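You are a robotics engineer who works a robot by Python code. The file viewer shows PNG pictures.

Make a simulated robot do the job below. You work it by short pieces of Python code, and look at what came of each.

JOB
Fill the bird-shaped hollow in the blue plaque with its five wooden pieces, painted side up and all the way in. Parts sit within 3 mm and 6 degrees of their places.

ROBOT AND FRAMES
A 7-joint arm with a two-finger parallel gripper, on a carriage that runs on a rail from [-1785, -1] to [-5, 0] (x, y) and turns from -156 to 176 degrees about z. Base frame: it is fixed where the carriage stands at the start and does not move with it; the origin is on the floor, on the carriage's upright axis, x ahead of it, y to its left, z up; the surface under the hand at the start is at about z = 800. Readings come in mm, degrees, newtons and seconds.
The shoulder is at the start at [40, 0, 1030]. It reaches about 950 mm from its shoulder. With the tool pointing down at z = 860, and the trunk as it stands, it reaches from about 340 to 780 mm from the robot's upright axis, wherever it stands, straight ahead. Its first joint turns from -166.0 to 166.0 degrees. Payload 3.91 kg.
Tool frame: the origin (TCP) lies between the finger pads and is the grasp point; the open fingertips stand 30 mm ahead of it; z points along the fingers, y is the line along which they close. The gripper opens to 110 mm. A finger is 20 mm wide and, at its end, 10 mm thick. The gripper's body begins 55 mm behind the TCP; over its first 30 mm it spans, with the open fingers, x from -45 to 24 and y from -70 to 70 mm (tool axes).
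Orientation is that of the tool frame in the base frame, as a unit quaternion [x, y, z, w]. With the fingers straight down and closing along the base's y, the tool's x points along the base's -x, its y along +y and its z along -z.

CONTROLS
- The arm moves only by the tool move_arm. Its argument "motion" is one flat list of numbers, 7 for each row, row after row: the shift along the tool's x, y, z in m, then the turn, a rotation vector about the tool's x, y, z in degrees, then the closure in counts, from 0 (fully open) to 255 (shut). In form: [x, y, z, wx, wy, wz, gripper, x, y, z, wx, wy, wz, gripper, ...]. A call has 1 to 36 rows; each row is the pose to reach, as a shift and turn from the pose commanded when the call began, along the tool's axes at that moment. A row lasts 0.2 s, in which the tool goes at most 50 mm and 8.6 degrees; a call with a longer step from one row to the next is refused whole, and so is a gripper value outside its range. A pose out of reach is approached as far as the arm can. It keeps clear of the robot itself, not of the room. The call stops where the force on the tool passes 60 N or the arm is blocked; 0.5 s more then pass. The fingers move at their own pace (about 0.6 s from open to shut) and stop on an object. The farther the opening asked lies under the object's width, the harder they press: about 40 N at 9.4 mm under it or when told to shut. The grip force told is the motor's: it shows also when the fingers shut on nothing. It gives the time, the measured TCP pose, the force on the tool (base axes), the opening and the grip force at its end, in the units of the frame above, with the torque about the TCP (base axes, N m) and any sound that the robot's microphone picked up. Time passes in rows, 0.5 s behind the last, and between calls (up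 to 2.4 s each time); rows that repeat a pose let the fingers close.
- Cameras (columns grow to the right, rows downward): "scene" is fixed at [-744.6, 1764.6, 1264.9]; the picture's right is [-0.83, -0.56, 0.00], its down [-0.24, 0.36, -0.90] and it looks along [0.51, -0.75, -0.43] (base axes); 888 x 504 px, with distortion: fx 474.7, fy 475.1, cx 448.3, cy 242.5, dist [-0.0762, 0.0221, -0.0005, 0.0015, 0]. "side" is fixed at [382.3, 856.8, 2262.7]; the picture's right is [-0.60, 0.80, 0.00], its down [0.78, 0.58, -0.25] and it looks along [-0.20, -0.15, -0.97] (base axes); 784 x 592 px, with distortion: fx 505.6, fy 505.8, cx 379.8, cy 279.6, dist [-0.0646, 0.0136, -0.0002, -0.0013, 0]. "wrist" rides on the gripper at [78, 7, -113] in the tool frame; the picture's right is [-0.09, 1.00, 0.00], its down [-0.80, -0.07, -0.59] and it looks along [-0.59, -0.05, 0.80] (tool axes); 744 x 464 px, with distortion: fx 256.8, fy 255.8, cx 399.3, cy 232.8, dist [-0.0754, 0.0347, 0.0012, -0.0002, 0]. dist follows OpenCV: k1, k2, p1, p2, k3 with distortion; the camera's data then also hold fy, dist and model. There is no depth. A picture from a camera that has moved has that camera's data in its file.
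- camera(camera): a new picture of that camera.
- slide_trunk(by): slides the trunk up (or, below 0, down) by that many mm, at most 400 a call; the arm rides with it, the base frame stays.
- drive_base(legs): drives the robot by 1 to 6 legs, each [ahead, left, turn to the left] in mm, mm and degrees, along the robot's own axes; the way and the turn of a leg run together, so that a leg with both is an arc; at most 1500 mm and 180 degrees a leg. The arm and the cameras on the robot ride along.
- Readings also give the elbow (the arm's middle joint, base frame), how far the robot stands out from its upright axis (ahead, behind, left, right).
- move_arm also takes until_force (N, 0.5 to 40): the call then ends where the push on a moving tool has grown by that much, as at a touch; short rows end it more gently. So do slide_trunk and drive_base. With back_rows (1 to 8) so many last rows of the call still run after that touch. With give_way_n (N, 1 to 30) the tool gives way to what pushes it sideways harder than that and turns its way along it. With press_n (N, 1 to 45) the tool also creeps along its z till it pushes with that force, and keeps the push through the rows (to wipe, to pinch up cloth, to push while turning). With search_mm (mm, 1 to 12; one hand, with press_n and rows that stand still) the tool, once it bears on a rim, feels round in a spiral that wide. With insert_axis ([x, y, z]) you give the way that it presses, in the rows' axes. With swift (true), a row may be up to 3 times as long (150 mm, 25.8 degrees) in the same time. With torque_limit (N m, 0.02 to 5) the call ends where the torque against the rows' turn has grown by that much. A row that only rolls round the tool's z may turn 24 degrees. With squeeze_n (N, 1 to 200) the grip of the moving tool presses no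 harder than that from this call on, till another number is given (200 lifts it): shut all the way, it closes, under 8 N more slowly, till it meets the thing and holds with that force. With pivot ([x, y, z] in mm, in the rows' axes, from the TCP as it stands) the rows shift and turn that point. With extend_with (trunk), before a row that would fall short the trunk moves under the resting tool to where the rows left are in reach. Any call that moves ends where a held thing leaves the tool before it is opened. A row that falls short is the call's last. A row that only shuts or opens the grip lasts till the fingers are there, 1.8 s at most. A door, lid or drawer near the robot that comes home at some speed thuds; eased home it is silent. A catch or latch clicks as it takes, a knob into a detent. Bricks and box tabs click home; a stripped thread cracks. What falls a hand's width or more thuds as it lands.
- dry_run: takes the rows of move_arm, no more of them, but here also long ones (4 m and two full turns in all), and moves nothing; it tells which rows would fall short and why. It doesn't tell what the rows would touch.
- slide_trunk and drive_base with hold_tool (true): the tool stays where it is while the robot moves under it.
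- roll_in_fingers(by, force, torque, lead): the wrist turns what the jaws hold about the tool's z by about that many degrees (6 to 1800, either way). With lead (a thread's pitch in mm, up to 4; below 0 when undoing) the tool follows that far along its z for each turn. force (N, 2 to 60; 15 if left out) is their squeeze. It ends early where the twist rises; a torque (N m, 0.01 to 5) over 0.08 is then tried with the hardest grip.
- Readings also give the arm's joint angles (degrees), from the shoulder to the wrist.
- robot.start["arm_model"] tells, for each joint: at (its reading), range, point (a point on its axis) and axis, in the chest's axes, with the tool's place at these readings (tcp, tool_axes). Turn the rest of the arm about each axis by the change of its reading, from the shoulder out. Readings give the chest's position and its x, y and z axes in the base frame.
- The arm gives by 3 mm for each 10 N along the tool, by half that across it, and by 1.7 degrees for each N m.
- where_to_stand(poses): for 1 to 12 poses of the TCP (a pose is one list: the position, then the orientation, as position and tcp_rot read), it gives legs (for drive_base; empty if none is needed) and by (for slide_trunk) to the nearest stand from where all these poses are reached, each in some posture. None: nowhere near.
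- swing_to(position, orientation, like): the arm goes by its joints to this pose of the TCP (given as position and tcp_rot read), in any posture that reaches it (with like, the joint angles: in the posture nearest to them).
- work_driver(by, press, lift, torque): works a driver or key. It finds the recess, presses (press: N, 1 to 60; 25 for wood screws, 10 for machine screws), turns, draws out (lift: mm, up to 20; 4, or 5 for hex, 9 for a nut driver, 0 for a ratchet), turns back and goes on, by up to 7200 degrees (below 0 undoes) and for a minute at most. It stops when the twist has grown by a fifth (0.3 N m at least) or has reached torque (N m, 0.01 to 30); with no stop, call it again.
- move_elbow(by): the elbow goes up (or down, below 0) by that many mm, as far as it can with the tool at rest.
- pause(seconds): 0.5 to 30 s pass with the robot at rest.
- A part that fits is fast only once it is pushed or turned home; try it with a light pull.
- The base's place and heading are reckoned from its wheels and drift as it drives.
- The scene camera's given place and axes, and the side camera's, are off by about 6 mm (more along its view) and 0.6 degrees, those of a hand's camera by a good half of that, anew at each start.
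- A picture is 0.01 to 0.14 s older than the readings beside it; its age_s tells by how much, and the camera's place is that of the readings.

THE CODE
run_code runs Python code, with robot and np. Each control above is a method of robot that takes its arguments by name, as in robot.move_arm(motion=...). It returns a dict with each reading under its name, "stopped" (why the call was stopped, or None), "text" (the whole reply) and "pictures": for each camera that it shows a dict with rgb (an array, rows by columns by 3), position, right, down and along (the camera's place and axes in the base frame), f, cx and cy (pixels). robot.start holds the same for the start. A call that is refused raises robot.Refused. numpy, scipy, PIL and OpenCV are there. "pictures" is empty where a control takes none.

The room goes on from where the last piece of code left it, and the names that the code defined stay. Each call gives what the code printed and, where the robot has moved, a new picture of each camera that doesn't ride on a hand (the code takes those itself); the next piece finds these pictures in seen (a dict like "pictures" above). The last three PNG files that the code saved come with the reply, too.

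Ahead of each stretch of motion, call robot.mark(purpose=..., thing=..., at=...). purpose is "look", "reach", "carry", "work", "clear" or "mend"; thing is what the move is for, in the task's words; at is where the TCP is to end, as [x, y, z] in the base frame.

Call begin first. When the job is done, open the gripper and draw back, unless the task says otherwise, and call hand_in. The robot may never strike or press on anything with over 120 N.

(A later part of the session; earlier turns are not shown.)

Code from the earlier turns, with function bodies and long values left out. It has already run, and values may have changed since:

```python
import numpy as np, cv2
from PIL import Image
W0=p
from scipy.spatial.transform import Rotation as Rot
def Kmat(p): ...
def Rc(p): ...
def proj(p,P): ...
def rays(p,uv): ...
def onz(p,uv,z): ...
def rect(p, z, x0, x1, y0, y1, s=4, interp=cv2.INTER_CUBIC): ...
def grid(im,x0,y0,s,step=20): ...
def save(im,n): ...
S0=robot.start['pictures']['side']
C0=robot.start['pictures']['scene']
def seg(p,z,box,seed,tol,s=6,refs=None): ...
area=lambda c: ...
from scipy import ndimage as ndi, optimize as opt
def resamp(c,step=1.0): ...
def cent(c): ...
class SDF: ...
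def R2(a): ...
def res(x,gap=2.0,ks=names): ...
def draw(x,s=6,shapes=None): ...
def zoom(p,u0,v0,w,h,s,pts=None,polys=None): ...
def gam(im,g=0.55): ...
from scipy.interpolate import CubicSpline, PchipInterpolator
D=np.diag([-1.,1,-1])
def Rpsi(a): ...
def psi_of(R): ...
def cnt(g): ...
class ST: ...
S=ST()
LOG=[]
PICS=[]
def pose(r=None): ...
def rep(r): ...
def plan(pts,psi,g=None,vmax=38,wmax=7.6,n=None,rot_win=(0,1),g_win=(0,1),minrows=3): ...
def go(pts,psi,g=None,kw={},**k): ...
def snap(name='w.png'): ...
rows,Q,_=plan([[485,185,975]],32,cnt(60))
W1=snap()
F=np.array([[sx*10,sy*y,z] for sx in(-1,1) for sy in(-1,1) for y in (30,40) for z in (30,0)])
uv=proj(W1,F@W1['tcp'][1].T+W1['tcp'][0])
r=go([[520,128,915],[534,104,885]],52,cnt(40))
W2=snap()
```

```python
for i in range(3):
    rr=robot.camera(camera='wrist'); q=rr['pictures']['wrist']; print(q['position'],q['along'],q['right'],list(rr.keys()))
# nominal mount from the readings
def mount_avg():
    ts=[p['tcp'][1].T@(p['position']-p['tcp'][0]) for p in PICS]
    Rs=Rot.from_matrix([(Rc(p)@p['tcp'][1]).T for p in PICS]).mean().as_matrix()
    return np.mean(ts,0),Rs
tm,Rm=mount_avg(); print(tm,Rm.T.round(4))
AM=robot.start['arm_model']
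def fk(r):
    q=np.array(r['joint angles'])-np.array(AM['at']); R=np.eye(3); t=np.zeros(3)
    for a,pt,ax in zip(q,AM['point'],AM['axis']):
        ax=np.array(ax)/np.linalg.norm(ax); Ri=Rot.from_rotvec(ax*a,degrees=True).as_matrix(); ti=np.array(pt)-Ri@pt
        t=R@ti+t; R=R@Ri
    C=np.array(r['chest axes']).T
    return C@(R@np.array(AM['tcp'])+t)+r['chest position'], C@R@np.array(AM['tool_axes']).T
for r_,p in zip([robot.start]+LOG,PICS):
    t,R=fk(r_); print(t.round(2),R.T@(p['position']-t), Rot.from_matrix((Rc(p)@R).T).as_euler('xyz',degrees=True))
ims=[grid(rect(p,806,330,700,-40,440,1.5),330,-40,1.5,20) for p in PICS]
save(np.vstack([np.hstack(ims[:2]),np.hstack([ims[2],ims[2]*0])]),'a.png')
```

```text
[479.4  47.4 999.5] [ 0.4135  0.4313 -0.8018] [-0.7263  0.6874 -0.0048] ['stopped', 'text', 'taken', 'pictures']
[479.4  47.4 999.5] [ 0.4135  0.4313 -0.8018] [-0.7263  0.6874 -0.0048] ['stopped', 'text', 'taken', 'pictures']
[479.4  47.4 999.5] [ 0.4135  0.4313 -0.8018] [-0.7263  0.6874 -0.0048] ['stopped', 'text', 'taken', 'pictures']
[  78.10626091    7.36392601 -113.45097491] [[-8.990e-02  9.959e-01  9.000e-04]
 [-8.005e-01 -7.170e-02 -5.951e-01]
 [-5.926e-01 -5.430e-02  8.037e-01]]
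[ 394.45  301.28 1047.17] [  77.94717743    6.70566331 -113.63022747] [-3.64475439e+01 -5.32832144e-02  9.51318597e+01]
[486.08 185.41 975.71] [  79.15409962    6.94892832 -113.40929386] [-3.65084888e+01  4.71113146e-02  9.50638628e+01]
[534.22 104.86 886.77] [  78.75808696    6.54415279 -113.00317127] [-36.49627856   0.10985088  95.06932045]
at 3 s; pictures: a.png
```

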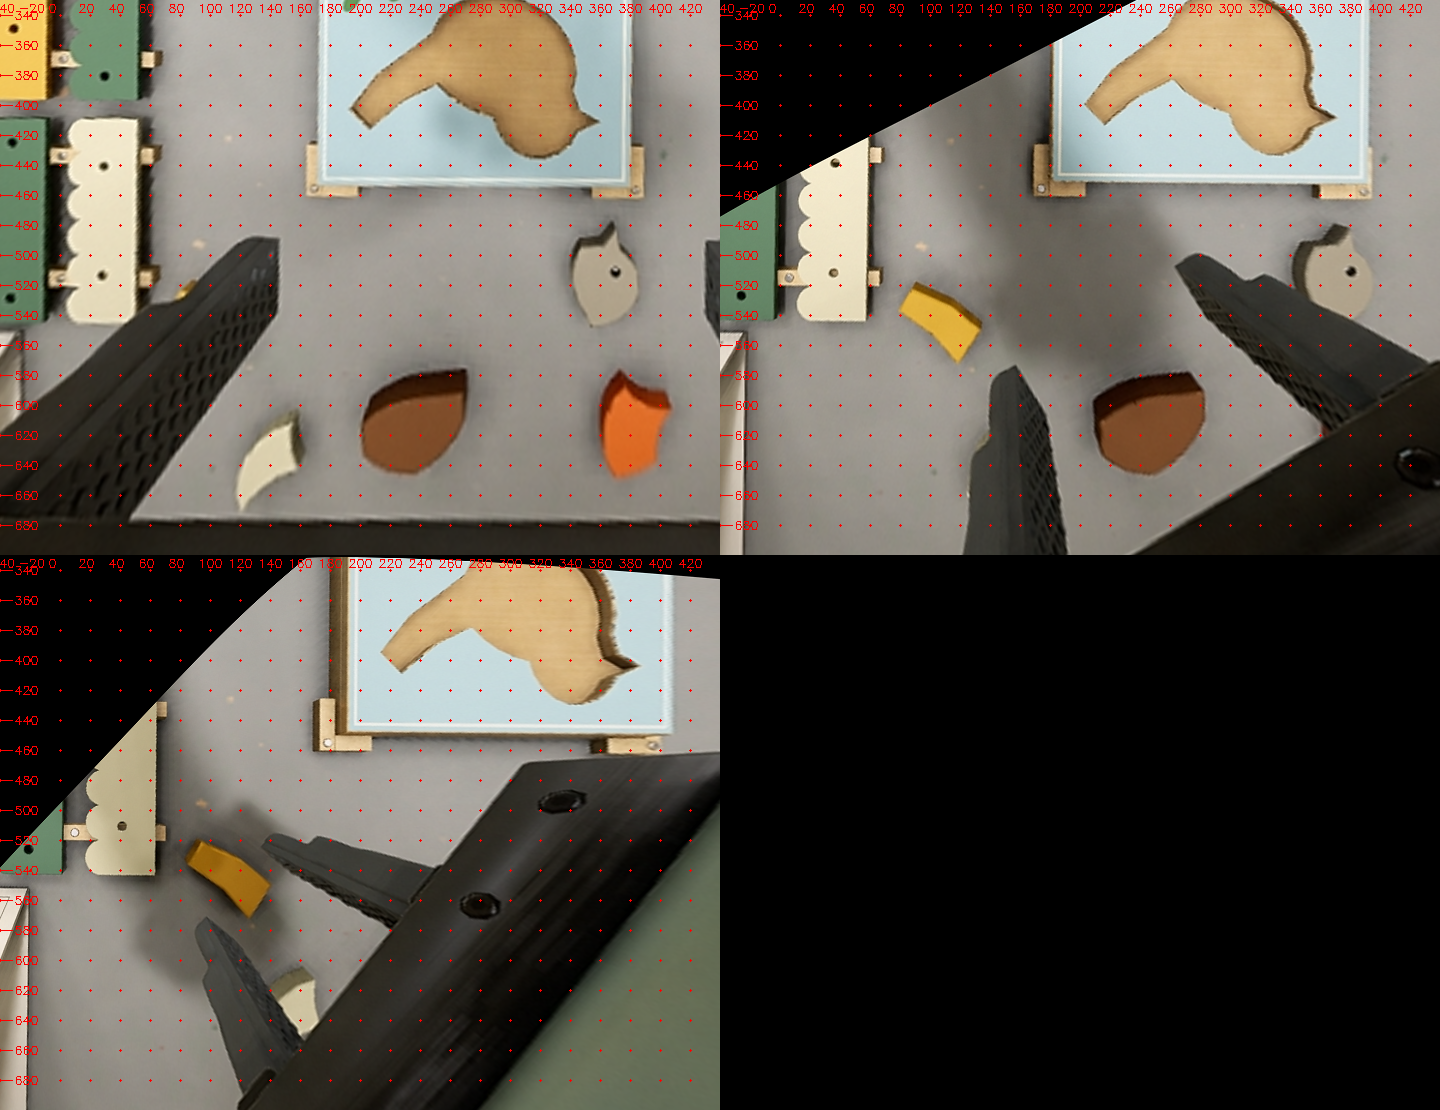

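```python
TM=np.array([78.2,7.0,-113.3]); RM=Rot.from_euler('xyz',[-36.5,0,95.12],degrees=True).as_matrix()  # cam->tool
def toolpose(p):
    p=p.get('raw',p); R=Rc(p).T@RM.T; return p['position']-R@TM,R
CAL=np.zeros(6)   # dt (tool axes, mm), drot (tool axes, deg)
def corr(p,cal=None,dp=None):
    cal=CAL if cal is None else cal
    raw=p.get('raw',p); t,R=toolpose(raw)
    if dp is not None: t=t+dp[:3]; R=Rot.from_rotvec(dp[3:],degrees=True).as_matrix()@R
    Rcw=R@Rot.from_rotvec(cal[3:],degrees=True).as_matrix()@RM
    q=dict(raw); q['raw']=raw; q['position']=t+R@(TM+cal[:3]); q['right'],q['down'],q['along']=Rcw.T; q['tool']=(t,R); return q
def at(p,x,y,zr,z):  # point read at (x,y) in a rectification at zr, lying at height z
    return onz(p,proj(p,[x,y,zr]),z)[0]
ZP=821;ZC=812;ZT=804
FE=[]
def addf(n,P,r,views): FE.append(dict(n=n,P=np.array(P,float),r=r,v=list(views),obs={}))
addf('pl_c_far_l',at(W0,446.5,178.5,812,ZP),3.5,[0,1,2])
addf('pl_c_far_r',at(W0,447.5,374,812,ZP),3.5,[0,1,2])
addf('pl_leaf4',at(W0,317,345.5,812,ZP),11,[0,1])
addf('pl_leaf5',at(W0,315,360,812,ZP),11,[0,1])
addf('pl_leg1',at(W0,314,282.5,812,ZP),7,[0,1])
addf('pl_leg2',at(W0,314,301,812,ZP),7,[0,1])
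addf('pl_tail1',at(W0,400.5,195,812,ZP),7,[0,1,2])
addf('pl_tail2',at(W0,414,208,812,ZP),7,[0,1,2])
addf('pl_notch',at(W0,384.5,252,812,ZP),8,[0,1,2])
addf('pl_neck',at(W0,407,289,812,ZP),8,[0,1,2])
addf('pl_rump',at(W0,351,249,812,ZP),8,[0,1,2])
addf('scr_fl',at(W0,453,171.7,812,ZC),4,[0,1,2])
addf('scr_fr',at(W0,454,382.3,812,ZC),4,[0,1,2])
addf('scr_nr',at(W0,290.5,384,812,ZC),4,[0,1])
addf('scr_sh',at(W0,515,1,806,810),4,[0,1,2])
addf('t_1',at(W1,492,95.5,813,ZT),7,[1,0,2])
addf('t_2',at(W1,572,128,813,ZT),4,[1,2])
addf('t_3',at(W1,638.5,103.5,813,ZT),4,[1,0,2])
addf('t_4',at(W0,421,112,806,ZT),6,[0,1,2])
addf('t_5',at(W1,435.5,395.5,814,ZT),4,[0,1])
addf('t_6',at(W2,646,66,820,ZT),4,[2,1])
addf('t_7',at(W2,574.5,179.5,820,ZT),4,[2,1,0])
addf('eye',at(W0,507.5,369,812,817),5,[0,1])
addf('hole_g',at(W0,528,-33,806,817),6,[0,1,2])
addf('tail_c1',at(W2,565,120,820,817),5,[2,1])
addf('tail_c2',at(W2,544.5,133,820,817),4,[2,1])
def patch(p,P,r,s=5): 
    im=rect(p,P[2],P[0]-r,P[0]+r+0.5/s,P[1]-r,P[1]+r+0.5/s,s).astype(np.float32); return im
def match(f,cams,sr=5,s=5):
    vis=[]; v0=f['v'][0]; f['obs']={}; f['sc']={}
    if 'uv0' not in f: f['uv0']=proj(cams[v0],f['P'])
    P=onz(cams[v0],f['uv0'],f['P'][2])[0]
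    f['obs'][v0]=f['uv0']; T=cv2.GaussianBlur(patch(cams[v0],P,f['r'],s),(0,0),2.5); vis.append(T)
    for v in f['v'][1:]:
        I=cv2.GaussianBlur(patch(cams[v],P,f['r']+sr,s),(0,0),2.5)
        c=cv2.matchTemplate(I,T,cv2.TM_CCOEFF_NORMED); i,j=np.unravel_index(c.argmax(),c.shape)
        if not(0<i<c.shape[0]-1 and 0<j<c.shape[1]-1): f['sc'][v]=-1; continue
        di=0.5*(c[i-1,j]-c[i+1,j])/(c[i-1,j]-2*c[i,j]+c[i+1,j]); dj=0.5*(c[i,j-1]-c[i,j+1])/(c[i,j-1]-2*c[i,j]+c[i,j+1])
        Q=P+[(i+di)/s-sr,(j+dj)/s-sr,0]; f['sc'][v]=round(float(c.max()),2)
        if c.max()>0.7: f['obs'][v]=proj(cams[v],Q)
        vis.append(patch(cams[v],Q,f['r'],s))
    return vis
DP={}
def BA(sp=0.12,sa=0.02,verbose=True,extra=None):
    global CAL
    fs=[f for f in FE if len(f['obs'])>1]; views=sorted({v for f in fs for v in f['obs']}); nv=len(views)
    grp={g:[i for i,f in enumerate(fs) if f['n'].startswith(g)] for g in('pl_','t_','scr_f','tail_')}
    ob={v:([i for i,f in enumerate(fs) if v in f['obs']]) for v in views}
    def rs(x):
        cal=x[:6]; dp=x[6:6+6*nv].reshape(-1,6); P=x[6+6*nv:].reshape(-1,3); o=[]
        for k,v in enumerate(views):
            o.append(((proj(corr(PICS[v],cal,dp[k]),P[ob[v]])-np.array([fs[i]['obs'][v] for i in ob[v]]))/0.25).ravel())
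        o+=[cal[:3]/3,cal[3:]/0.35,(dp[:,:3]/sp).ravel(),(dp[:,3:]/sa).ravel()]
        for g,ix in grp.items():
            if ix: o.append((P[ix,2]-P[ix,2].mean())/0.1)
        if extra: o.append(extra(cal))
        return np.concatenate(o)
    x0=np.r_[CAL,np.zeros(6*nv),np.concatenate([f['P'] for f in fs])]
    r=opt.least_squares(rs,x0,loss='soft_l1',f_scale=1.5,x_scale=1.0,max_nfev=30)
    CAL=r.x[:6]; 
    for k,v in enumerate(views): DP[v]=r.x[6+6*k:12+6*k]
    for f,P in zip(fs,r.x[6+6*nv:].reshape(-1,3)): f['P']=P
    sd=np.sqrt(np.diag(np.linalg.inv(r.jac.T@r.jac)))
    print('CAL',CAL.round(2),'sd',sd[:6].round(2),'cost',round(r.cost,1),'n',len(r.fun)-len(x0))
    if verbose:
        for f in fs: print(f['n'],f['P'].round(1),{v:(proj(cam(v),f['P'])-uv).round(1).tolist() for v,uv in f['obs'].items()},f['sc'])
        print({v:d.round(2).tolist() for v,d in DP.items()})
def cam(v): return corr(PICS[v],None,DP.get(v))
for it in range(3):
    cams={v:cam(v) for v in range(len(PICS))}
    vis=[match(f,cams,sr=6 if it==0 else 3) for f in FE]
    BA(verbose=it==2)
def sheet(vis,n=4):
    T=[np.vstack([cv2.resize(v[i],(56,56)) if i<len(v) else np.zeros((56,56,3),np.float32) for i in range(n)]) for v in vis]
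    return np.clip(np.hstack(T),0,255).astype(np.uint8)
save(sheet(vis,3),'a.png')
```

```text
CAL [ 0.69 -0.42 -0.41 -0.16  0.04 -0.68] sd [1.29 1.86 3.01 0.08 0.08 0.29] cost 37.3 n 63
CAL [ 0.73 -0.44 -0.42 -0.16  0.04 -0.68] sd [1.3  1.86 3.01 0.08 0.08 0.29] cost 36.4 n 63
CAL [ 0.73 -0.42 -0.42 -0.16  0.04 -0.68] sd [1.29 1.86 3.01 0.08 0.08 0.29] cost 36.4 n 63
pl_c_far_l [443.  184.3 822. ] {0: [-0.0, -0.2], 1: [-0.1, 0.0], 2: [-0.0, 0.1]} {1: 0.92, 2: 0.92}
pl_c_far_r [442.3 374.4 822. ] {0: [0.1, 0.1], 1: [0.1, -0.0], 2: [-0.1, -0.1]} {1: 0.98, 2: 0.93}
pl_leaf4 [315.5 345.1 822. ] {0: [0.0, -0.1], 1: [-0.0, 0.0]} {1: 0.99}
pl_leaf5 [313.4 359.2 822. ] {0: [0.0, -0.1], 1: [-0.1, 0.0]} {1: 0.99}
pl_leg1 [313.4 283.8 822. ] {0: [0.1, 0.0], 1: [-0.0, -0.0]} {1: 0.93}
pl_leg2 [313.1 301.7 822. ] {0: [-0.0, -0.0], 1: [-0.0, 0.0]} {1: 0.99}
pl_tail1 [398.3 199.5 821.9] {0: [-0.2, -0.1], 1: [-0.0, -0.1], 2: [-0.0, 0.3]} {1: 0.94, 2: 0.93}
pl_tail2 [411.3 212.5 821.9] {0: [0.0, -0.1], 1: [-0.1, -0.2], 2: [-0.0, 0.2]} {1: 0.94, 2: 0.94}
pl_notch [381.9 255.  822. ] {0: [0.0, -0.3], 1: [0.1, -0.1], 2: [-0.4, -0.1]} {1: 0.93, 2: 0.87}
pl_neck [404.  291.1 822. ] {0: [0.0, 0.2], 1: [0.2, -0.0], 2: [-0.0, -0.1]} {1: 0.96, 2: 0.94}
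pl_rump [349.6 251.5 821.9] {0: [-0.1, -0.1], 1: [-1.4, 0.7], 2: [1.3, 0.1]} {1: 0.96, 2: 0.93}
scr_fr [452.7 384.8 812.4] {0: [0.1, 0.3], 1: [0.0, -0.3]} {1: 0.76, 2: 0.51}
scr_sh [511.8  13.2 816.1] {0: [0.1, 0.1], 1: [-0.0, -0.1]} {1: 0.77, 2: -1}
t_1 [494.2  94.5 804.4] {1: [-0.1, -0.1], 0: [-0.0, -0.2], 2: [-0.0, 0.1]} {0: 0.97, 2: 0.85}
t_2 [576.2 129.1 804.4] {1: [-0.0, -0.0], 2: [0.0, 0.0]} {2: 0.96}
t_3 [644.8 104.7 804.4] {1: [0.0, -0.1], 0: [-0.0, 0.1]} {0: 0.96, 2: 0.48}
t_4 [422.7 113.  804.4] {0: [-0.1, -0.0], 2: [-0.0, 0.0]} {1: 0.65, 2: 0.93}
t_5 [434.3 406.6 804.4] {0: [0.0, 0.1], 1: [0.0, -0.1]} {1: 0.98}
t_6 [659.7  69.  804.4] {2: [-0.1, 0.0], 1: [0.2, -0.1]} {1: 0.95}
t_7 [580.5 191.9 804.4] {2: [0.1, -0.1], 0: [0.0, 0.2]} {1: 0.28, 0: 0.94}
eye [502.1 370.6 819.5] {0: [0.0, 0.1], 1: [0.0, -0.1]} {1: 0.89}
hole_g [522.4 -15.8 820.1] {0: [0.1, 0.2], 1: [0.0, 0.7], 2: [0.1, -0.3]} {1: 0.98, 2: 0.76}
tail_c1 [564.9 121.5 817. ] {2: [-0.1, -0.3], 1: [0.4, 0.2]} {1: 0.94}
tail_c2 [544.  135.1 816.9] {2: [0.2, 0.1], 1: [-0.5, 0.0]} {1: 0.84}
{0: [-0.04, 0.02, 0.05, 0.0, 0.0, 0.0], 1: [0.13, -0.02, -0.15, -0.01, -0.01, 0.01], 2: [-0.07, 0.0, 0.07, 0.0, 0.01, -0.01]}
at 3 s; pictures: a.png
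```

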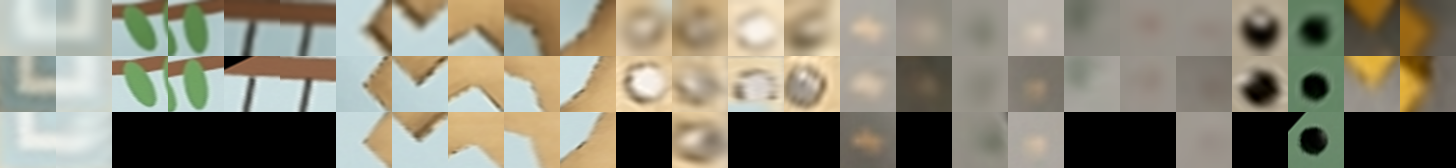

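```python
FE=[f for f in FE if f['n'] not in('pl_rump','hole_g','scr_sh','scr_fl','scr_nr')]
def fz(p,uL,uR): return np.hstack([gam(zoom(p,uL,175,30,50,12)),gam(zoom(p,uR,170,30,50,12))])
a=fz(W0,293,477); b=fz(W1,333,437); c=fz(W2,349,422)
save(np.vstack([np.hstack([a,b]),np.hstack([c,c*0])]),'a.png')
```

```text
at 3 s; pictures: a.png
```

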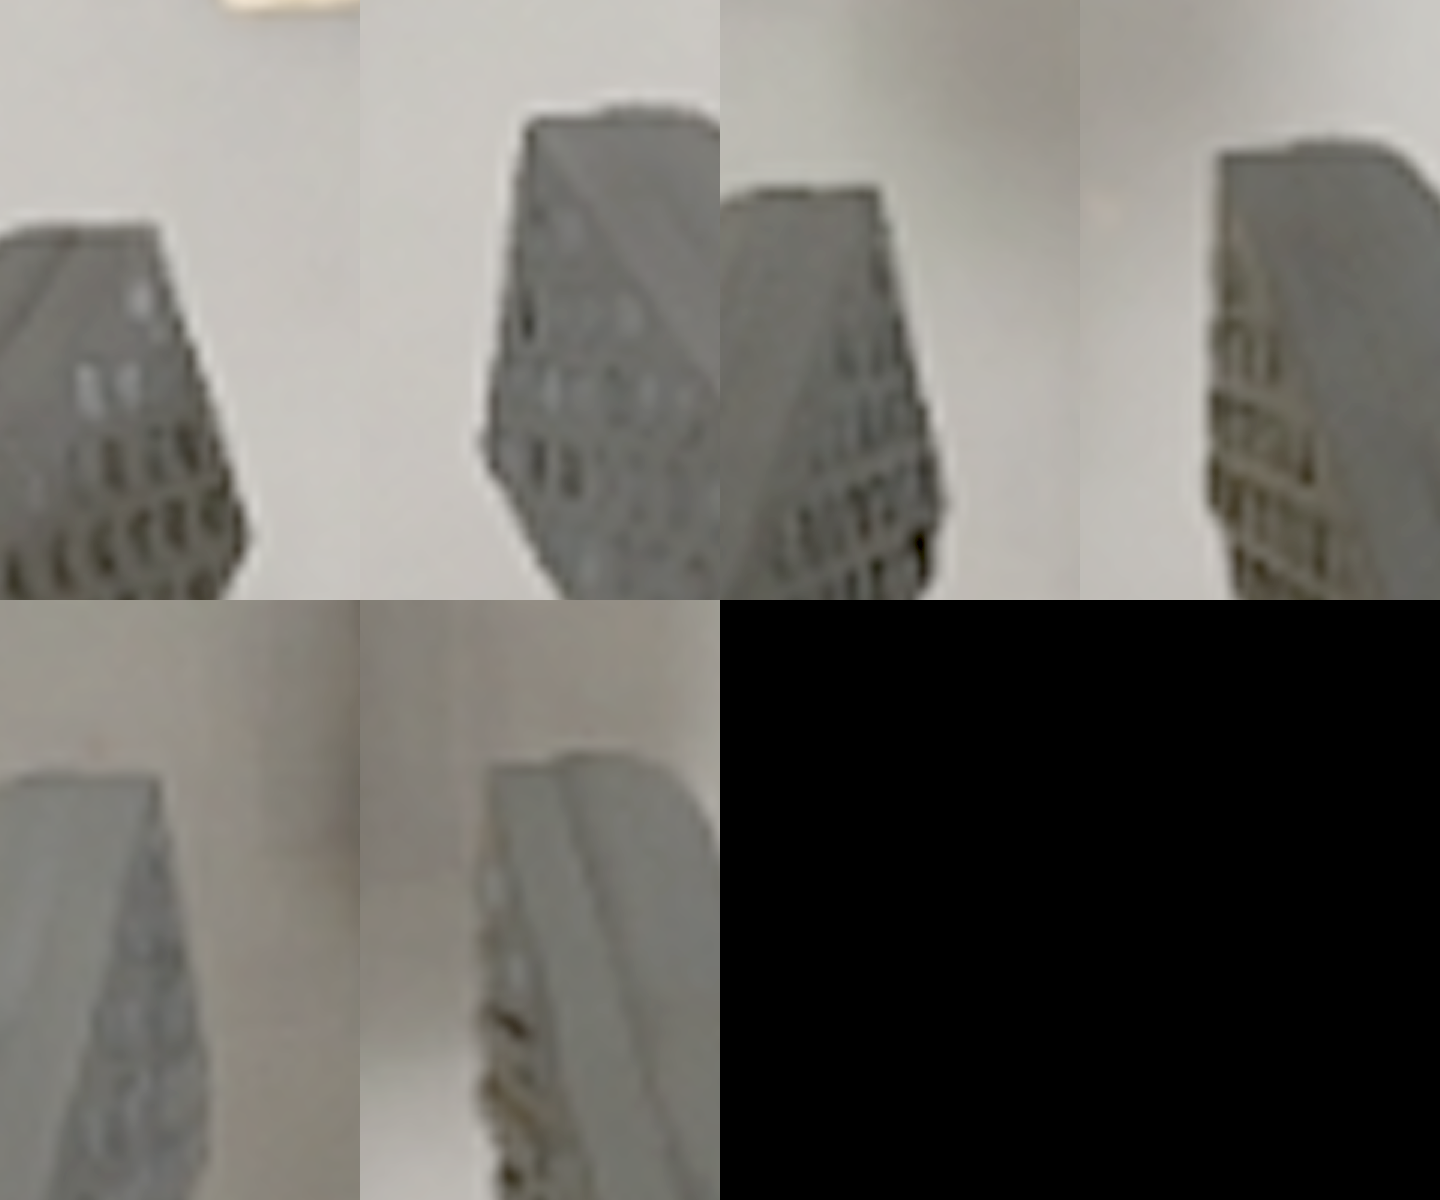

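```python
FC=[(110,1,-1,306.08,193.83),(110,-1,-1,314.17,219.83),(110,1,1,490.92,180.0),(110,-1,1,487.0,207.33),
    (60,1,-1,346.25,190.58),(60,1,1,448.5,182.83),(40.1,1,-1,362.42,189.75),(40.1,1,1,432.5,183.75)]
FC=np.array(FC)
def fres(cal,w,e,zt):
    c=corr(W0,cal); t,R=c['tool']
    P=np.c_[FC[:,1]*w,FC[:,2]*(FC[:,0]/2+e),np.full(len(FC),zt)]
    return (proj(c,P@R.T+t)-FC[:,3:]).ravel()/0.25
r=opt.least_squares(lambda x: np.r_[fres(np.r_[x[:3],CAL[3:5],x[5]],x[3],x[4],29.7)],[0,0,0,9.4,1,0])
print(r.x.round(2),(r.fun*0.25).round(2),np.sqrt(np.diag(np.linalg.inv(r.jac.T@r.jac))).round(2))
FW,FEo=r.x[3:5]
def extra(cal):
    return fres(cal,FW,FEo,29.7)*0.5
BA(extra=extra)
```

```text
[-0.4  -0.36  3.5   9.52  0.9  -0.41] [ 0.01  0.15  0.32 -0.16 -0.05 -0.02  0.22  0.08 -0.2   0.06  0.31  0.01
 -0.13 -0.42 -0.44  0.28] [0.28 0.12 0.5  0.08 0.15 0.08]
CAL [-0.28 -0.76  3.41 -0.19  0.02 -0.68] sd [0.29 0.22 0.38 0.06 0.08 0.07] cost 18.8 n 71
pl_c_far_l [443.9 184.4 818.9] {0: [-0.0, -0.1], 1: [-0.1, 0.1], 2: [0.1, 0.0]} {1: 0.92, 2: 0.92}
pl_c_far_r [443.3 374.1 818.9] {0: [0.1, 0.1], 1: [0.0, -0.0], 2: [0.0, -0.1]} {1: 0.98, 2: 0.93}
pl_leaf4 [316.6 344.9 818.9] {0: [0.0, -0.1], 1: [-0.1, 0.0]} {1: 0.99}
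pl_leaf5 [314.5 359.  818.9] {0: [0.0, -0.1], 1: [-0.1, 0.0]} {1: 0.99}
pl_leg1 [314.6 283.8 818.9] {0: [0.1, 0.0], 1: [-0.0, -0.0]} {1: 0.93}
pl_leg2 [314.3 301.6 818.9] {0: [0.0, -0.0], 1: [-0.0, 0.0]} {1: 0.99}
pl_tail1 [399.4 199.6 818.8] {0: [-0.2, 0.0], 1: [-0.1, -0.0], 2: [0.1, 0.2]} {1: 0.94, 2: 0.93}
pl_tail2 [412.4 212.6 818.8] {0: [0.0, 0.0], 1: [-0.2, -0.1], 2: [0.1, 0.1]} {1: 0.94, 2: 0.94}
pl_notch [383.  255.  818.9] {0: [0.1, -0.2], 1: [0.0, 0.0], 2: [-0.2, -0.1]} {1: 0.93, 2: 0.87}
pl_neck [405.  291.  818.9] {0: [0.0, 0.2], 1: [0.1, 0.0], 2: [0.1, -0.1]} {1: 0.96, 2: 0.94}
scr_fr [453.5 384.4 809.4] {0: [0.1, 0.3], 1: [0.0, -0.3]} {1: 0.76, 2: 0.51}
t_1 [495.   94.9 801.4] {1: [-0.1, 0.0], 0: [0.0, -0.2], 2: [-0.0, 0.0]} {0: 0.97, 2: 0.85}
t_2 [576.7 129.4 801.4] {1: [0.0, -0.0], 2: [-0.0, 0.0]} {2: 0.96}
t_3 [645.1 105.1 801.4] {1: [0.0, -0.0], 0: [-0.0, 0.1]} {0: 0.96, 2: 0.48}
t_4 [423.8 113.4 801.4] {0: [0.0, 0.1], 2: [0.0, -0.0]} {1: 0.65, 2: 0.93}
t_5 [435.2 406.3 801.4] {0: [0.0, 0.1], 1: [0.0, -0.1]} {1: 0.98}
t_6 [659.8  69.6 801.4] {2: [-0.2, 0.0], 1: [0.3, -0.1]} {1: 0.95}
t_7 [580.9 192.  801.4] {2: [0.1, -0.0], 0: [-0.0, 0.2]} {1: 0.28, 0: 0.94}
eye [502.9 370.3 816.5] {0: [0.0, 0.1], 1: [0.0, -0.1]} {1: 0.89}
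tail_c1 [565.4 121.8 814. ] {2: [-0.1, -0.3], 1: [0.4, 0.2]} {1: 0.94}
tail_c2 [544.6 135.3 813.9] {2: [0.3, 0.1], 1: [-0.6, 0.0]} {1: 0.84}
{0: [0.01, 0.07, 0.05, 0.01, -0.0, -0.0], 1: [0.05, -0.11, -0.11, -0.01, -0.01, 0.01], 2: [-0.07, 0.03, 0.05, 0.0, 0.0, -0.0]}
at 3 s; pictures: none, as the robot has not moved
```

```python
ZT=801.4; ZP=818.9
def view(v,z,x0,x1,y0,y1,s,polys=(),g=None,step=10):
    c=cam(v) if isinstance(v,int) else v
    im=rect(c,z,x0,x1,y0,y1,s)
    if g: im=gam(im,g)
    im=np.ascontiguousarray(im)
    for pl in polys:
        pl=np.asarray(pl,float)
        if pl.shape[1]==3: pl=onz(c,proj(c,pl),z)[:,:2]
        cv2.polylines(im,[np.round((pl-[x0,y0])[:,::-1]*s*16).astype(np.int32)],True,(255,0,255),1,cv2.LINE_AA,4)
    return grid(im,x0,y0,s,step)
save(np.hstack([view(1,814,508,574,76,142,11,step=5),view(2,814,508,574,76,142,11,g=0.7,step=5)]),'a.png')
save(np.hstack([view(2,ZP,370,436,305,371,11,step=5),view(1,ZP,370,436,305,371,11,step=5)]),'b.png')
print(cam(1)['position'],cam(2)['position'])
```

```text
[ 416.38483982  148.79714824 1085.87811451] [480.13023603  47.18052447 996.14171322]
at 3 s; pictures: a.png, b.png
```

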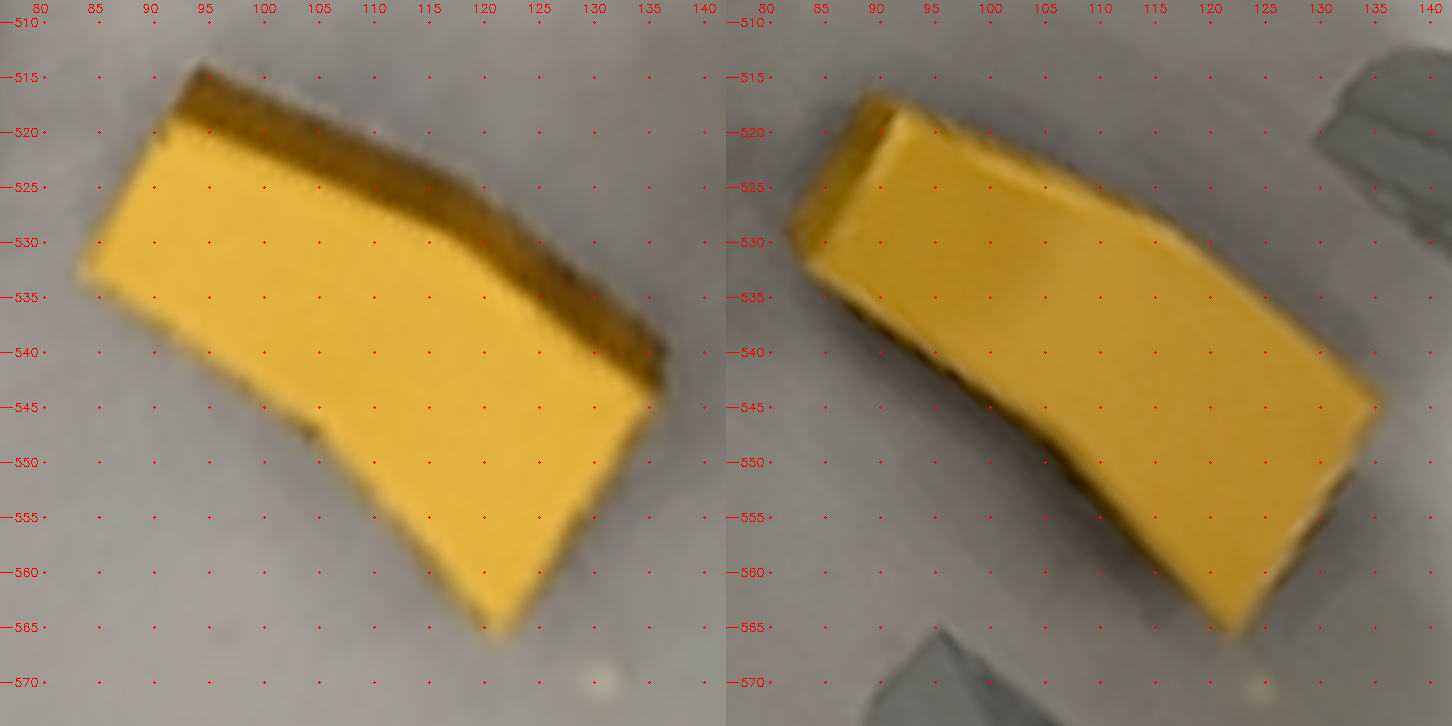

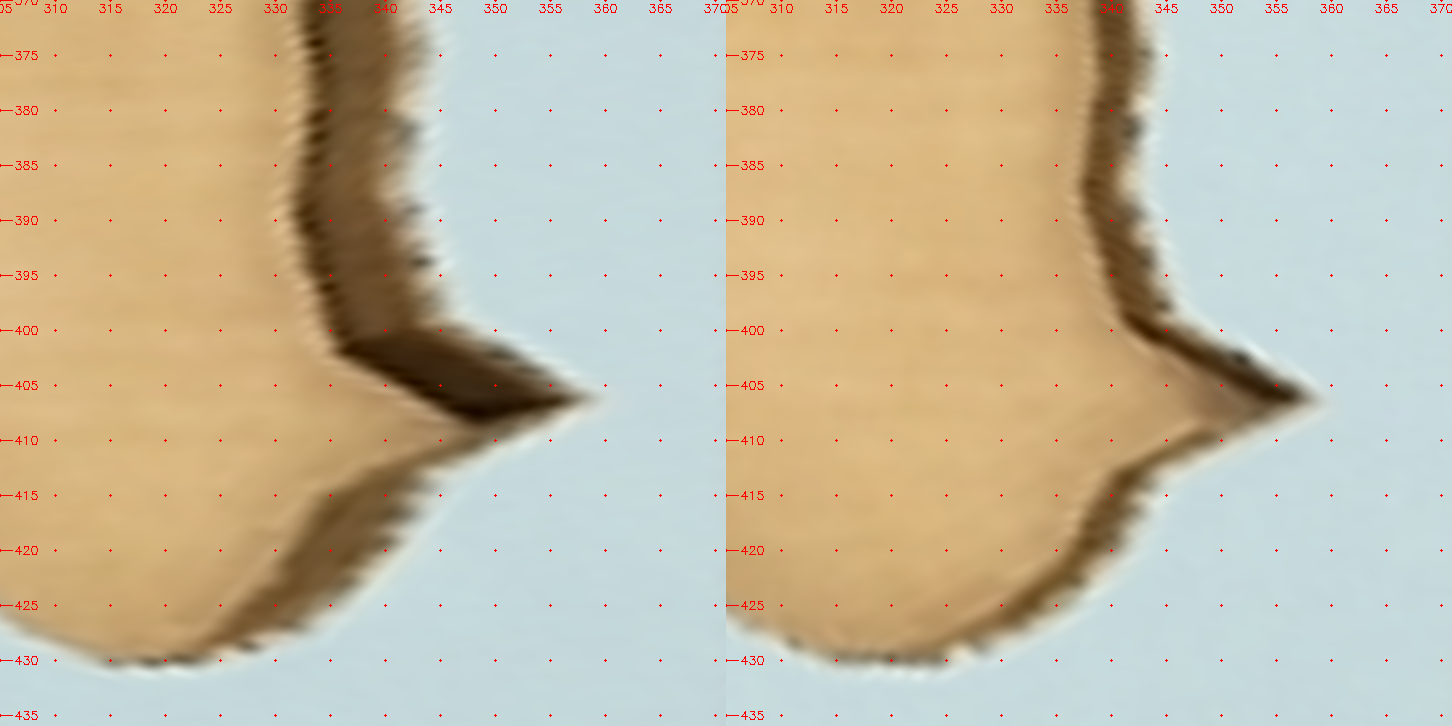

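```python
ZF=ZP-6.0
def now():
    p=robot.camera(camera='wrist')['pictures']['wrist']; S.pic=p; S.tp=toolpose(p); return S.tp
def pose(r=None):
    return S.tp
def rep(r):
    p,R=now(); print('pos',p.round(2),'psi %.2f'%psi_of(R),'z-axis',R[:,2].round(4),'| read',r['position'],'F',r['contact_force'],'T',r['ft_torque'],'gap',r['finger_gap'],r['finger_force'],'stop',r['stopped'],'q7',r['joint angles'][6])
    for l in r['text'].split('\n'):
        if 'sound' in l.lower() or 'heard' in l.lower(): print(l)
def snap(name='w.png'):
    now(); p=S.pic; p['tcp']=(np.array(S.r['position']),Rot.from_quat(S.r['tcp_rot']).as_matrix()); p['gap']=S.r['finger_gap']; PICS.append(p)
    if name: Image.fromarray(p['rgb']).resize((1488,928),Image.LANCZOS).save(name)
    print('pic',len(PICS)-1); return len(PICS)-1
now(); print(S.tp[0],psi_of(S.tp[1]),S.tp[1][:,2])
TAIL=np.array([(518.2,91.3),(528.8,116.8),(544.6,135.8),(566,121.8),(547.5,104.5),(532.3,83.2)])
def grasp_info(poly,c,psi,w=10):
    L=(resamp(poly,0.2)-c)@R2(psi); m=np.abs(L[:,0])<=w; L=L[m]
    a=L[L[:,1]>L[:,1].max()-0.25,0]; b=L[L[:,1]<L[:,1].min()+0.25,0]
    mid=(L[:,1].max()+L[:,1].min())/2
    return dict(c=(np.array(c)+R2(psi)@[0,mid]).round(2),width=round(np.ptp(L[:,1]),1),pos=(a.min().round(1),a.max().round(1)),neg=(b.min().round(1),b.max().round(1)),com=((cent(poly)-c)@R2(psi)).round(1))
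gi=grasp_info(TAIL,[536.3,107.3],51.6); print(gi)
r=go([[gi['c'][0],gi['c'][1],860],[gi['c'][0],gi['c'][1],838.2]],51.6,cnt(34),vmax=16)
i=snap()
save(view(i,814.3,508,574,76,142,11,polys=[TAIL],g=0.7,step=5),'a.png')
```

```text
[534.02282403 104.33435581 886.46922444] 51.69589742541606 [ 5.81962377e-03 -8.20378560e-04 -9.99982729e-01]
{'c': array([536.11, 107.45]), 'width': np.float64(23.1), 'pos': (np.float64(2.0), np.float64(10.0)), 'neg': (np.float64(-10.0), np.float64(9.9)), 'com': array([ 4.7, -0.9])}
4 rows
pos [536.16 108.58 838.58] psi 51.94 z-axis [ 0.0013  0.002  -1.    ] | read [535.3, 108.0, 838.2] F [-0.4, -0.4, -1.0] T [-0.02, 0.0, 0.01] gap 33.8 0.1 stop None q7 -25.3
pic 3
at 5 s; pictures: scene, side, w.png, a.png
```

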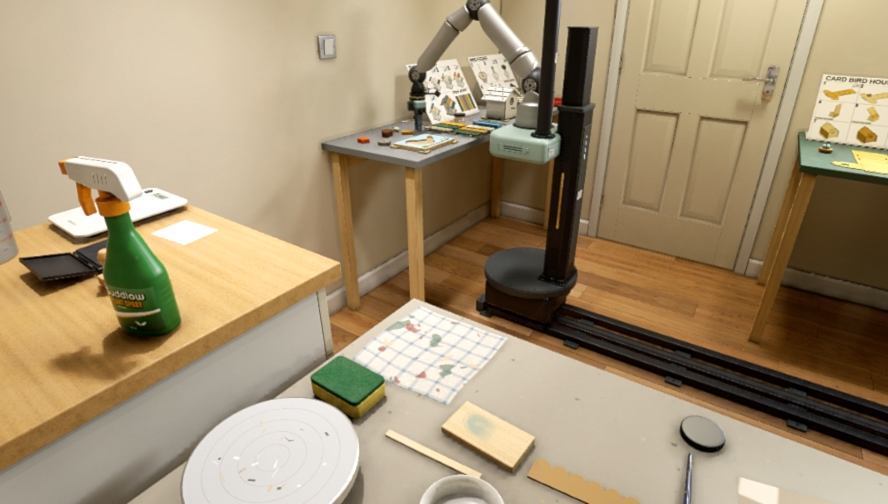

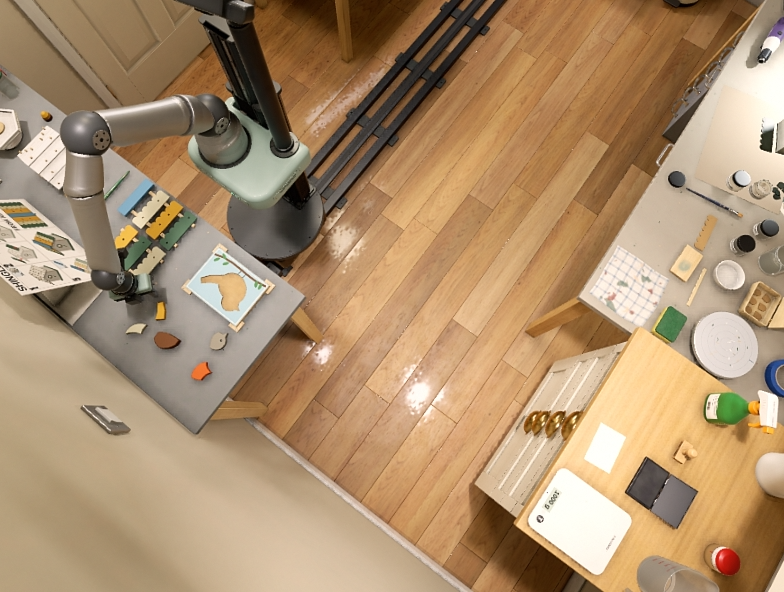

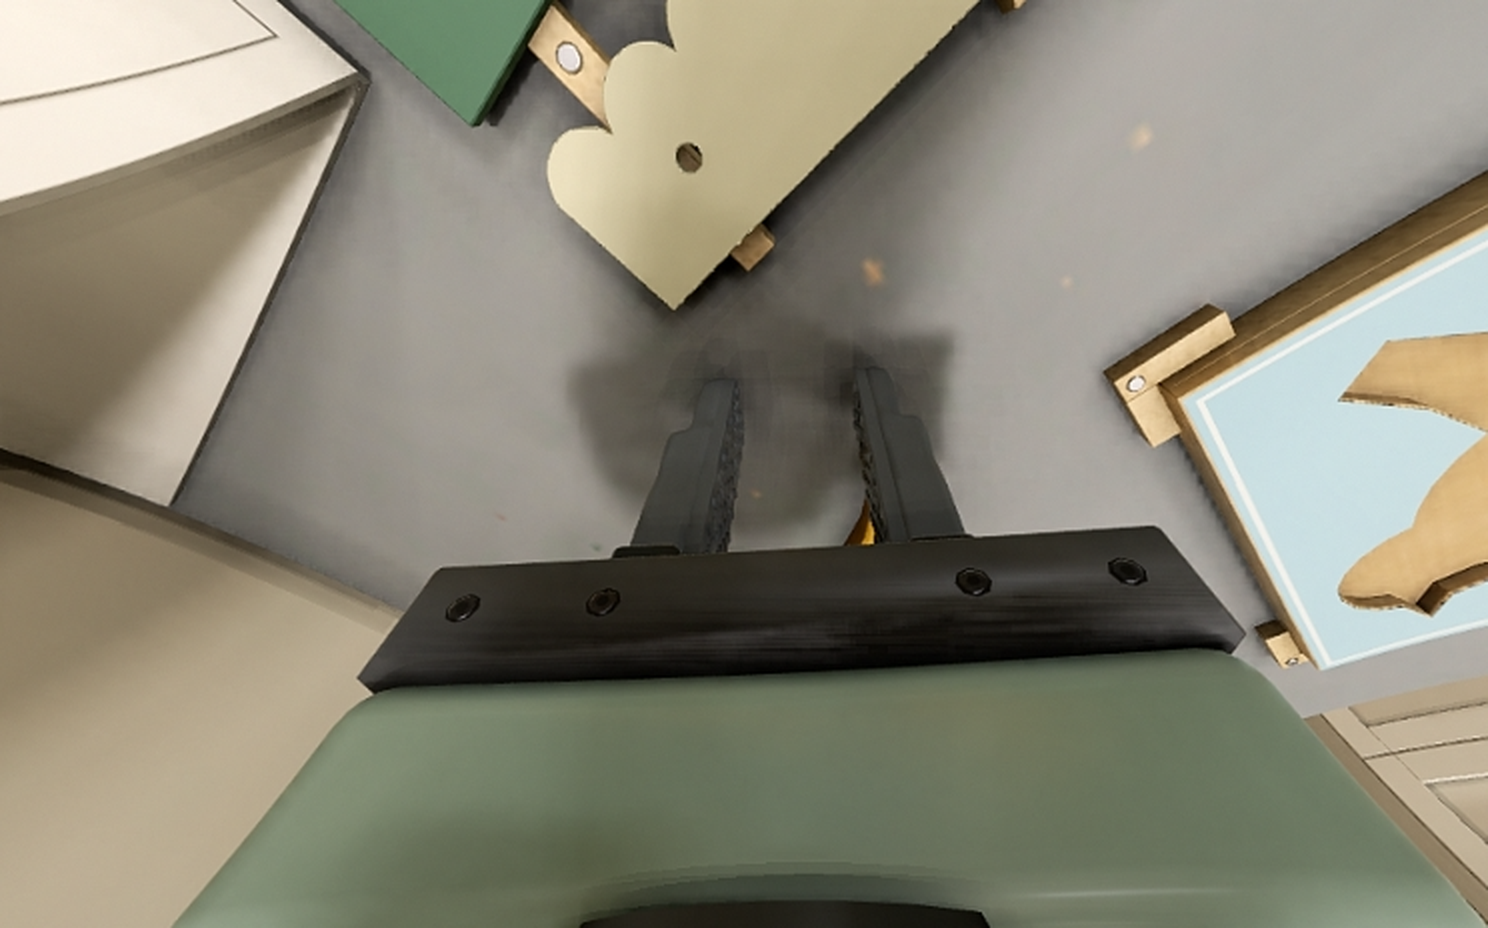

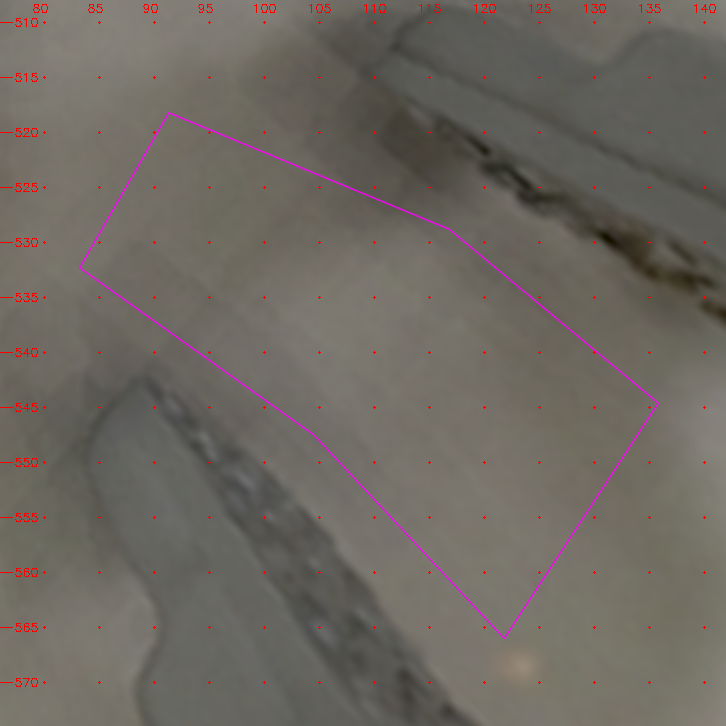

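```python
print(r['text'])
S1=seen['side']; C1=seen['scene']
save(np.hstack([grid(rect(S0,814,470,690,50,290,3),470,50,3,20),grid(rect(S1,814,470,690,50,290,3),470,50,3,20)]),'a.png')
save(np.vstack([zoom(C0,340,105,140,55,10),zoom(C1,340,105,140,55,10)]),'b.png')
s2=robot.camera(camera='side')['pictures']['side']
save(grid(rect(s2,814,470,690,50,290,4),470,50,4,10),'c.png')
```

```text
clock: 4.7
position: [535.3, 108.0, 838.2]
tcp_rot: [-0.436, 0.9, 0.001, 0.002]
contact_force: [-0.4, -0.4, -1.0]
ft_torque: [-0.02, 0.0, 0.01]
finger_gap: 33.8
finger_force: 0.1
joint angles: [1.3, 38.8, 17.5, 105.7, -17.6, 38.0, -25.3]
elbow: [304.8, 5.1, 1307.1]
joints allow a turn about the tool's z of: [260.0, -180.0]
trunk travel left (down, up): [-475.0, 115.0]
robot x, y, heading: [-1.5, 0.7, -0.1]
stands out: [595.0, 1994.0, 260.0, 209.0]
chest position: [0.5, 0.5, 1030.1]
chest axes: [[1.0, 0.0, 0.0001], [0.0, 1.0, -0.0001], [-0.0001, 0.0001, 1.0]]
at 5 s; pictures: a.png, b.png, c.png
```

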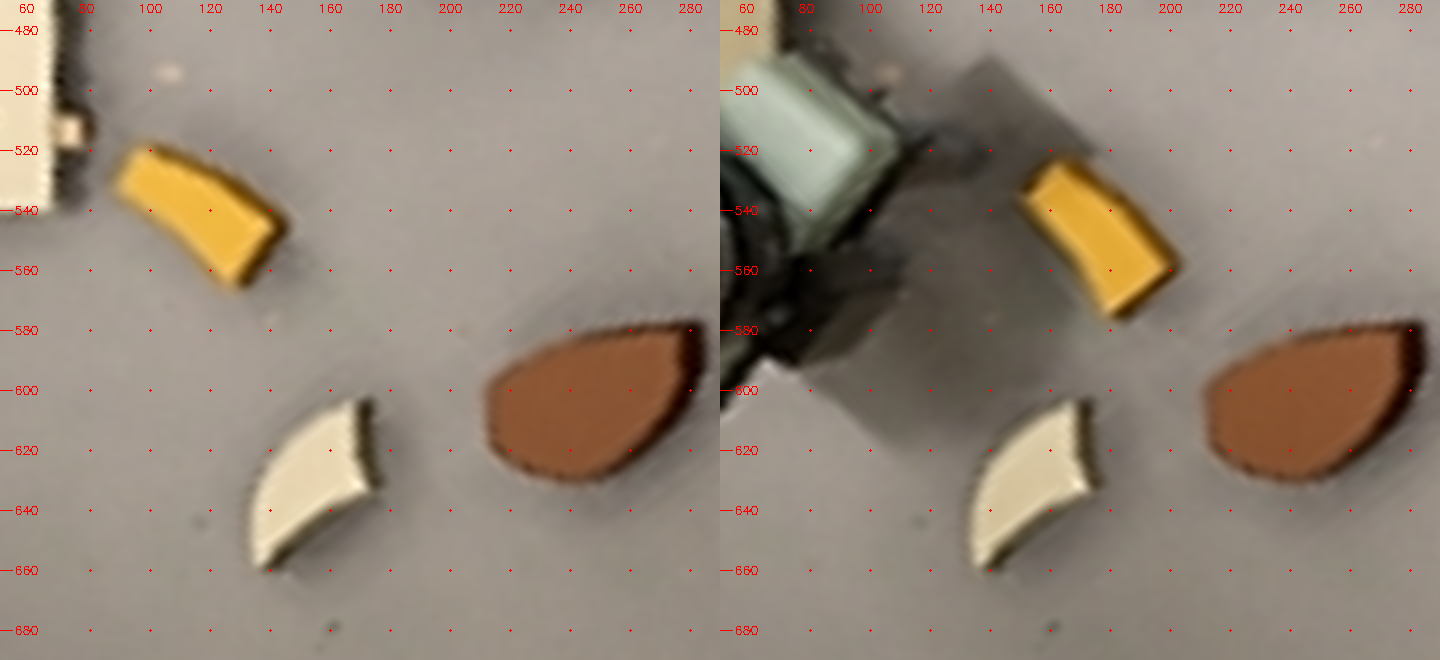

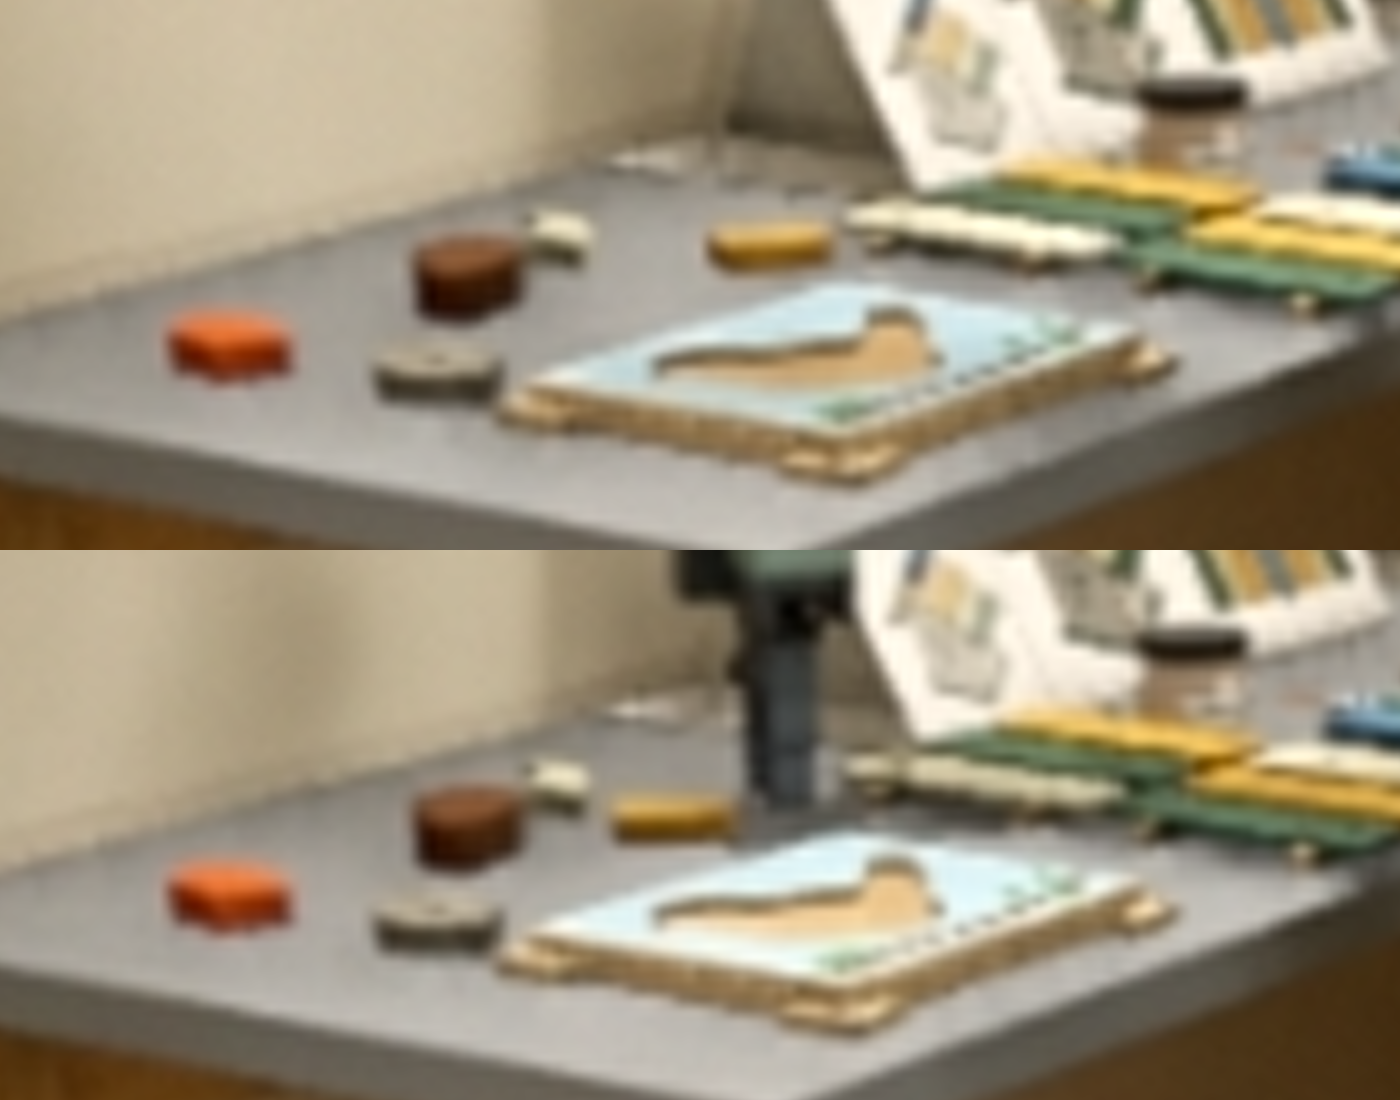

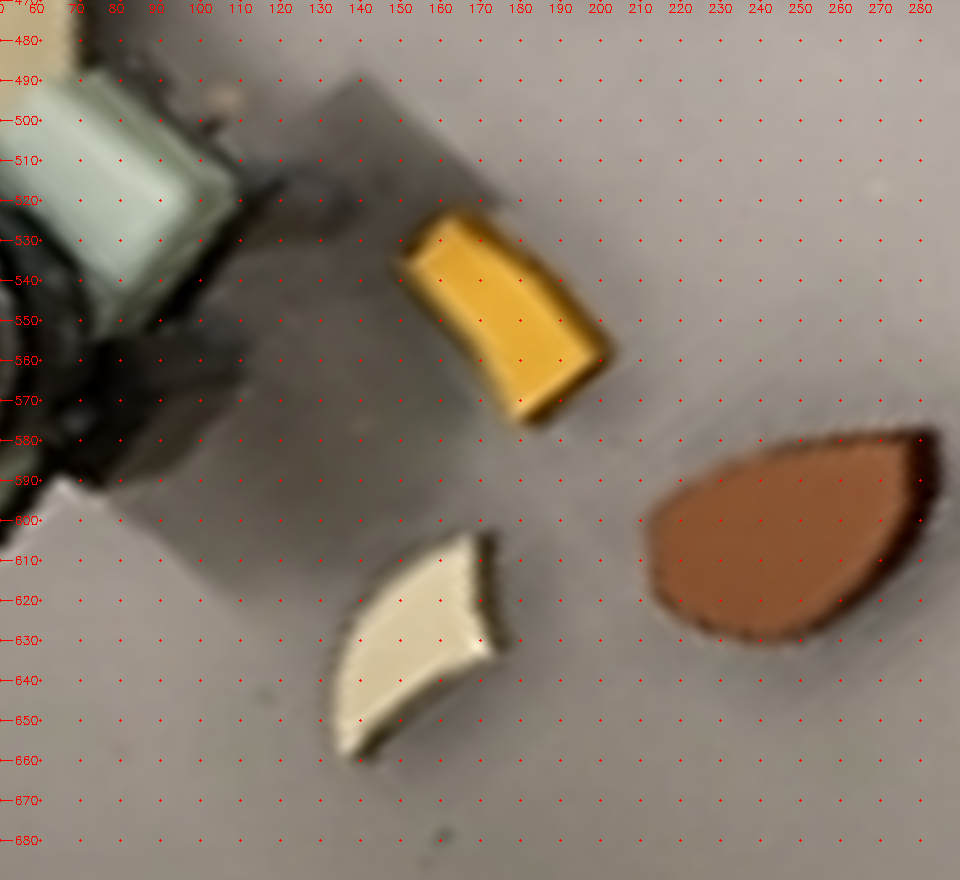

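```python
t0,_=seg(S0,814,(500,590,75,155),(540,115),26); t1,_=seg(s2,814,(510,590,135,215),(548,175),26)
c0=cent(t0); c1=cent(t1); sd1=SDF(t1,6); L0=resamp(t0-c0,1)
f=opt.least_squares(lambda x: sd1(L0@R2(x[2]).T+x[:2]),[c1[0],c1[1],-11],diff_step=None); print(c0,f.x,cent(TAIL))
da=f.x[2]; ct=cent(TAIL)
TAIL1=(TAIL-ct)@R2(da).T+ct+(f.x[:2]-c0)
g=(gi['c']-ct)@R2(da).T+ct+(f.x[:2]-c0); psi=51.6+da; print(g,psi)
robot.mark(purpose='mend',thing='tail piece (lies elsewhere now)',at=[g[0],g[1],838.2])
p,_=pose()
r=go([[p[0]+0.5,p[1]+3,860],[(p[0]+g[0])/2,(p[1]+g[1])/2,872],[g[0],g[1],868]],psi,cnt(38),vmax=22,rot_win=(0.2,1))
i=snap()
save(view(i,814.3,515,581,135,201,11,polys=[TAIL1],g=0.7,step=5),'a.png')
```

```text
[540.35989929 115.45046508] [549.08976241 175.74896345 -13.90545894] [539.94986749 110.44224138]
[544.23329883 168.75898921] 37.69454106266946
6 rows
pos [545.43 167.73 867.64] psi 37.26 z-axis [-0.0066 -0.0031 -1.    ] | read [545.2, 168.6, 867.5] F [-0.2, -0.5, -0.6] T [-0.01, 0.0, -0.01] gap 37.8 0.0 stop None q7 -8.4
pic 4
at 7 s; pictures: scene, side, w.png, a.png
```

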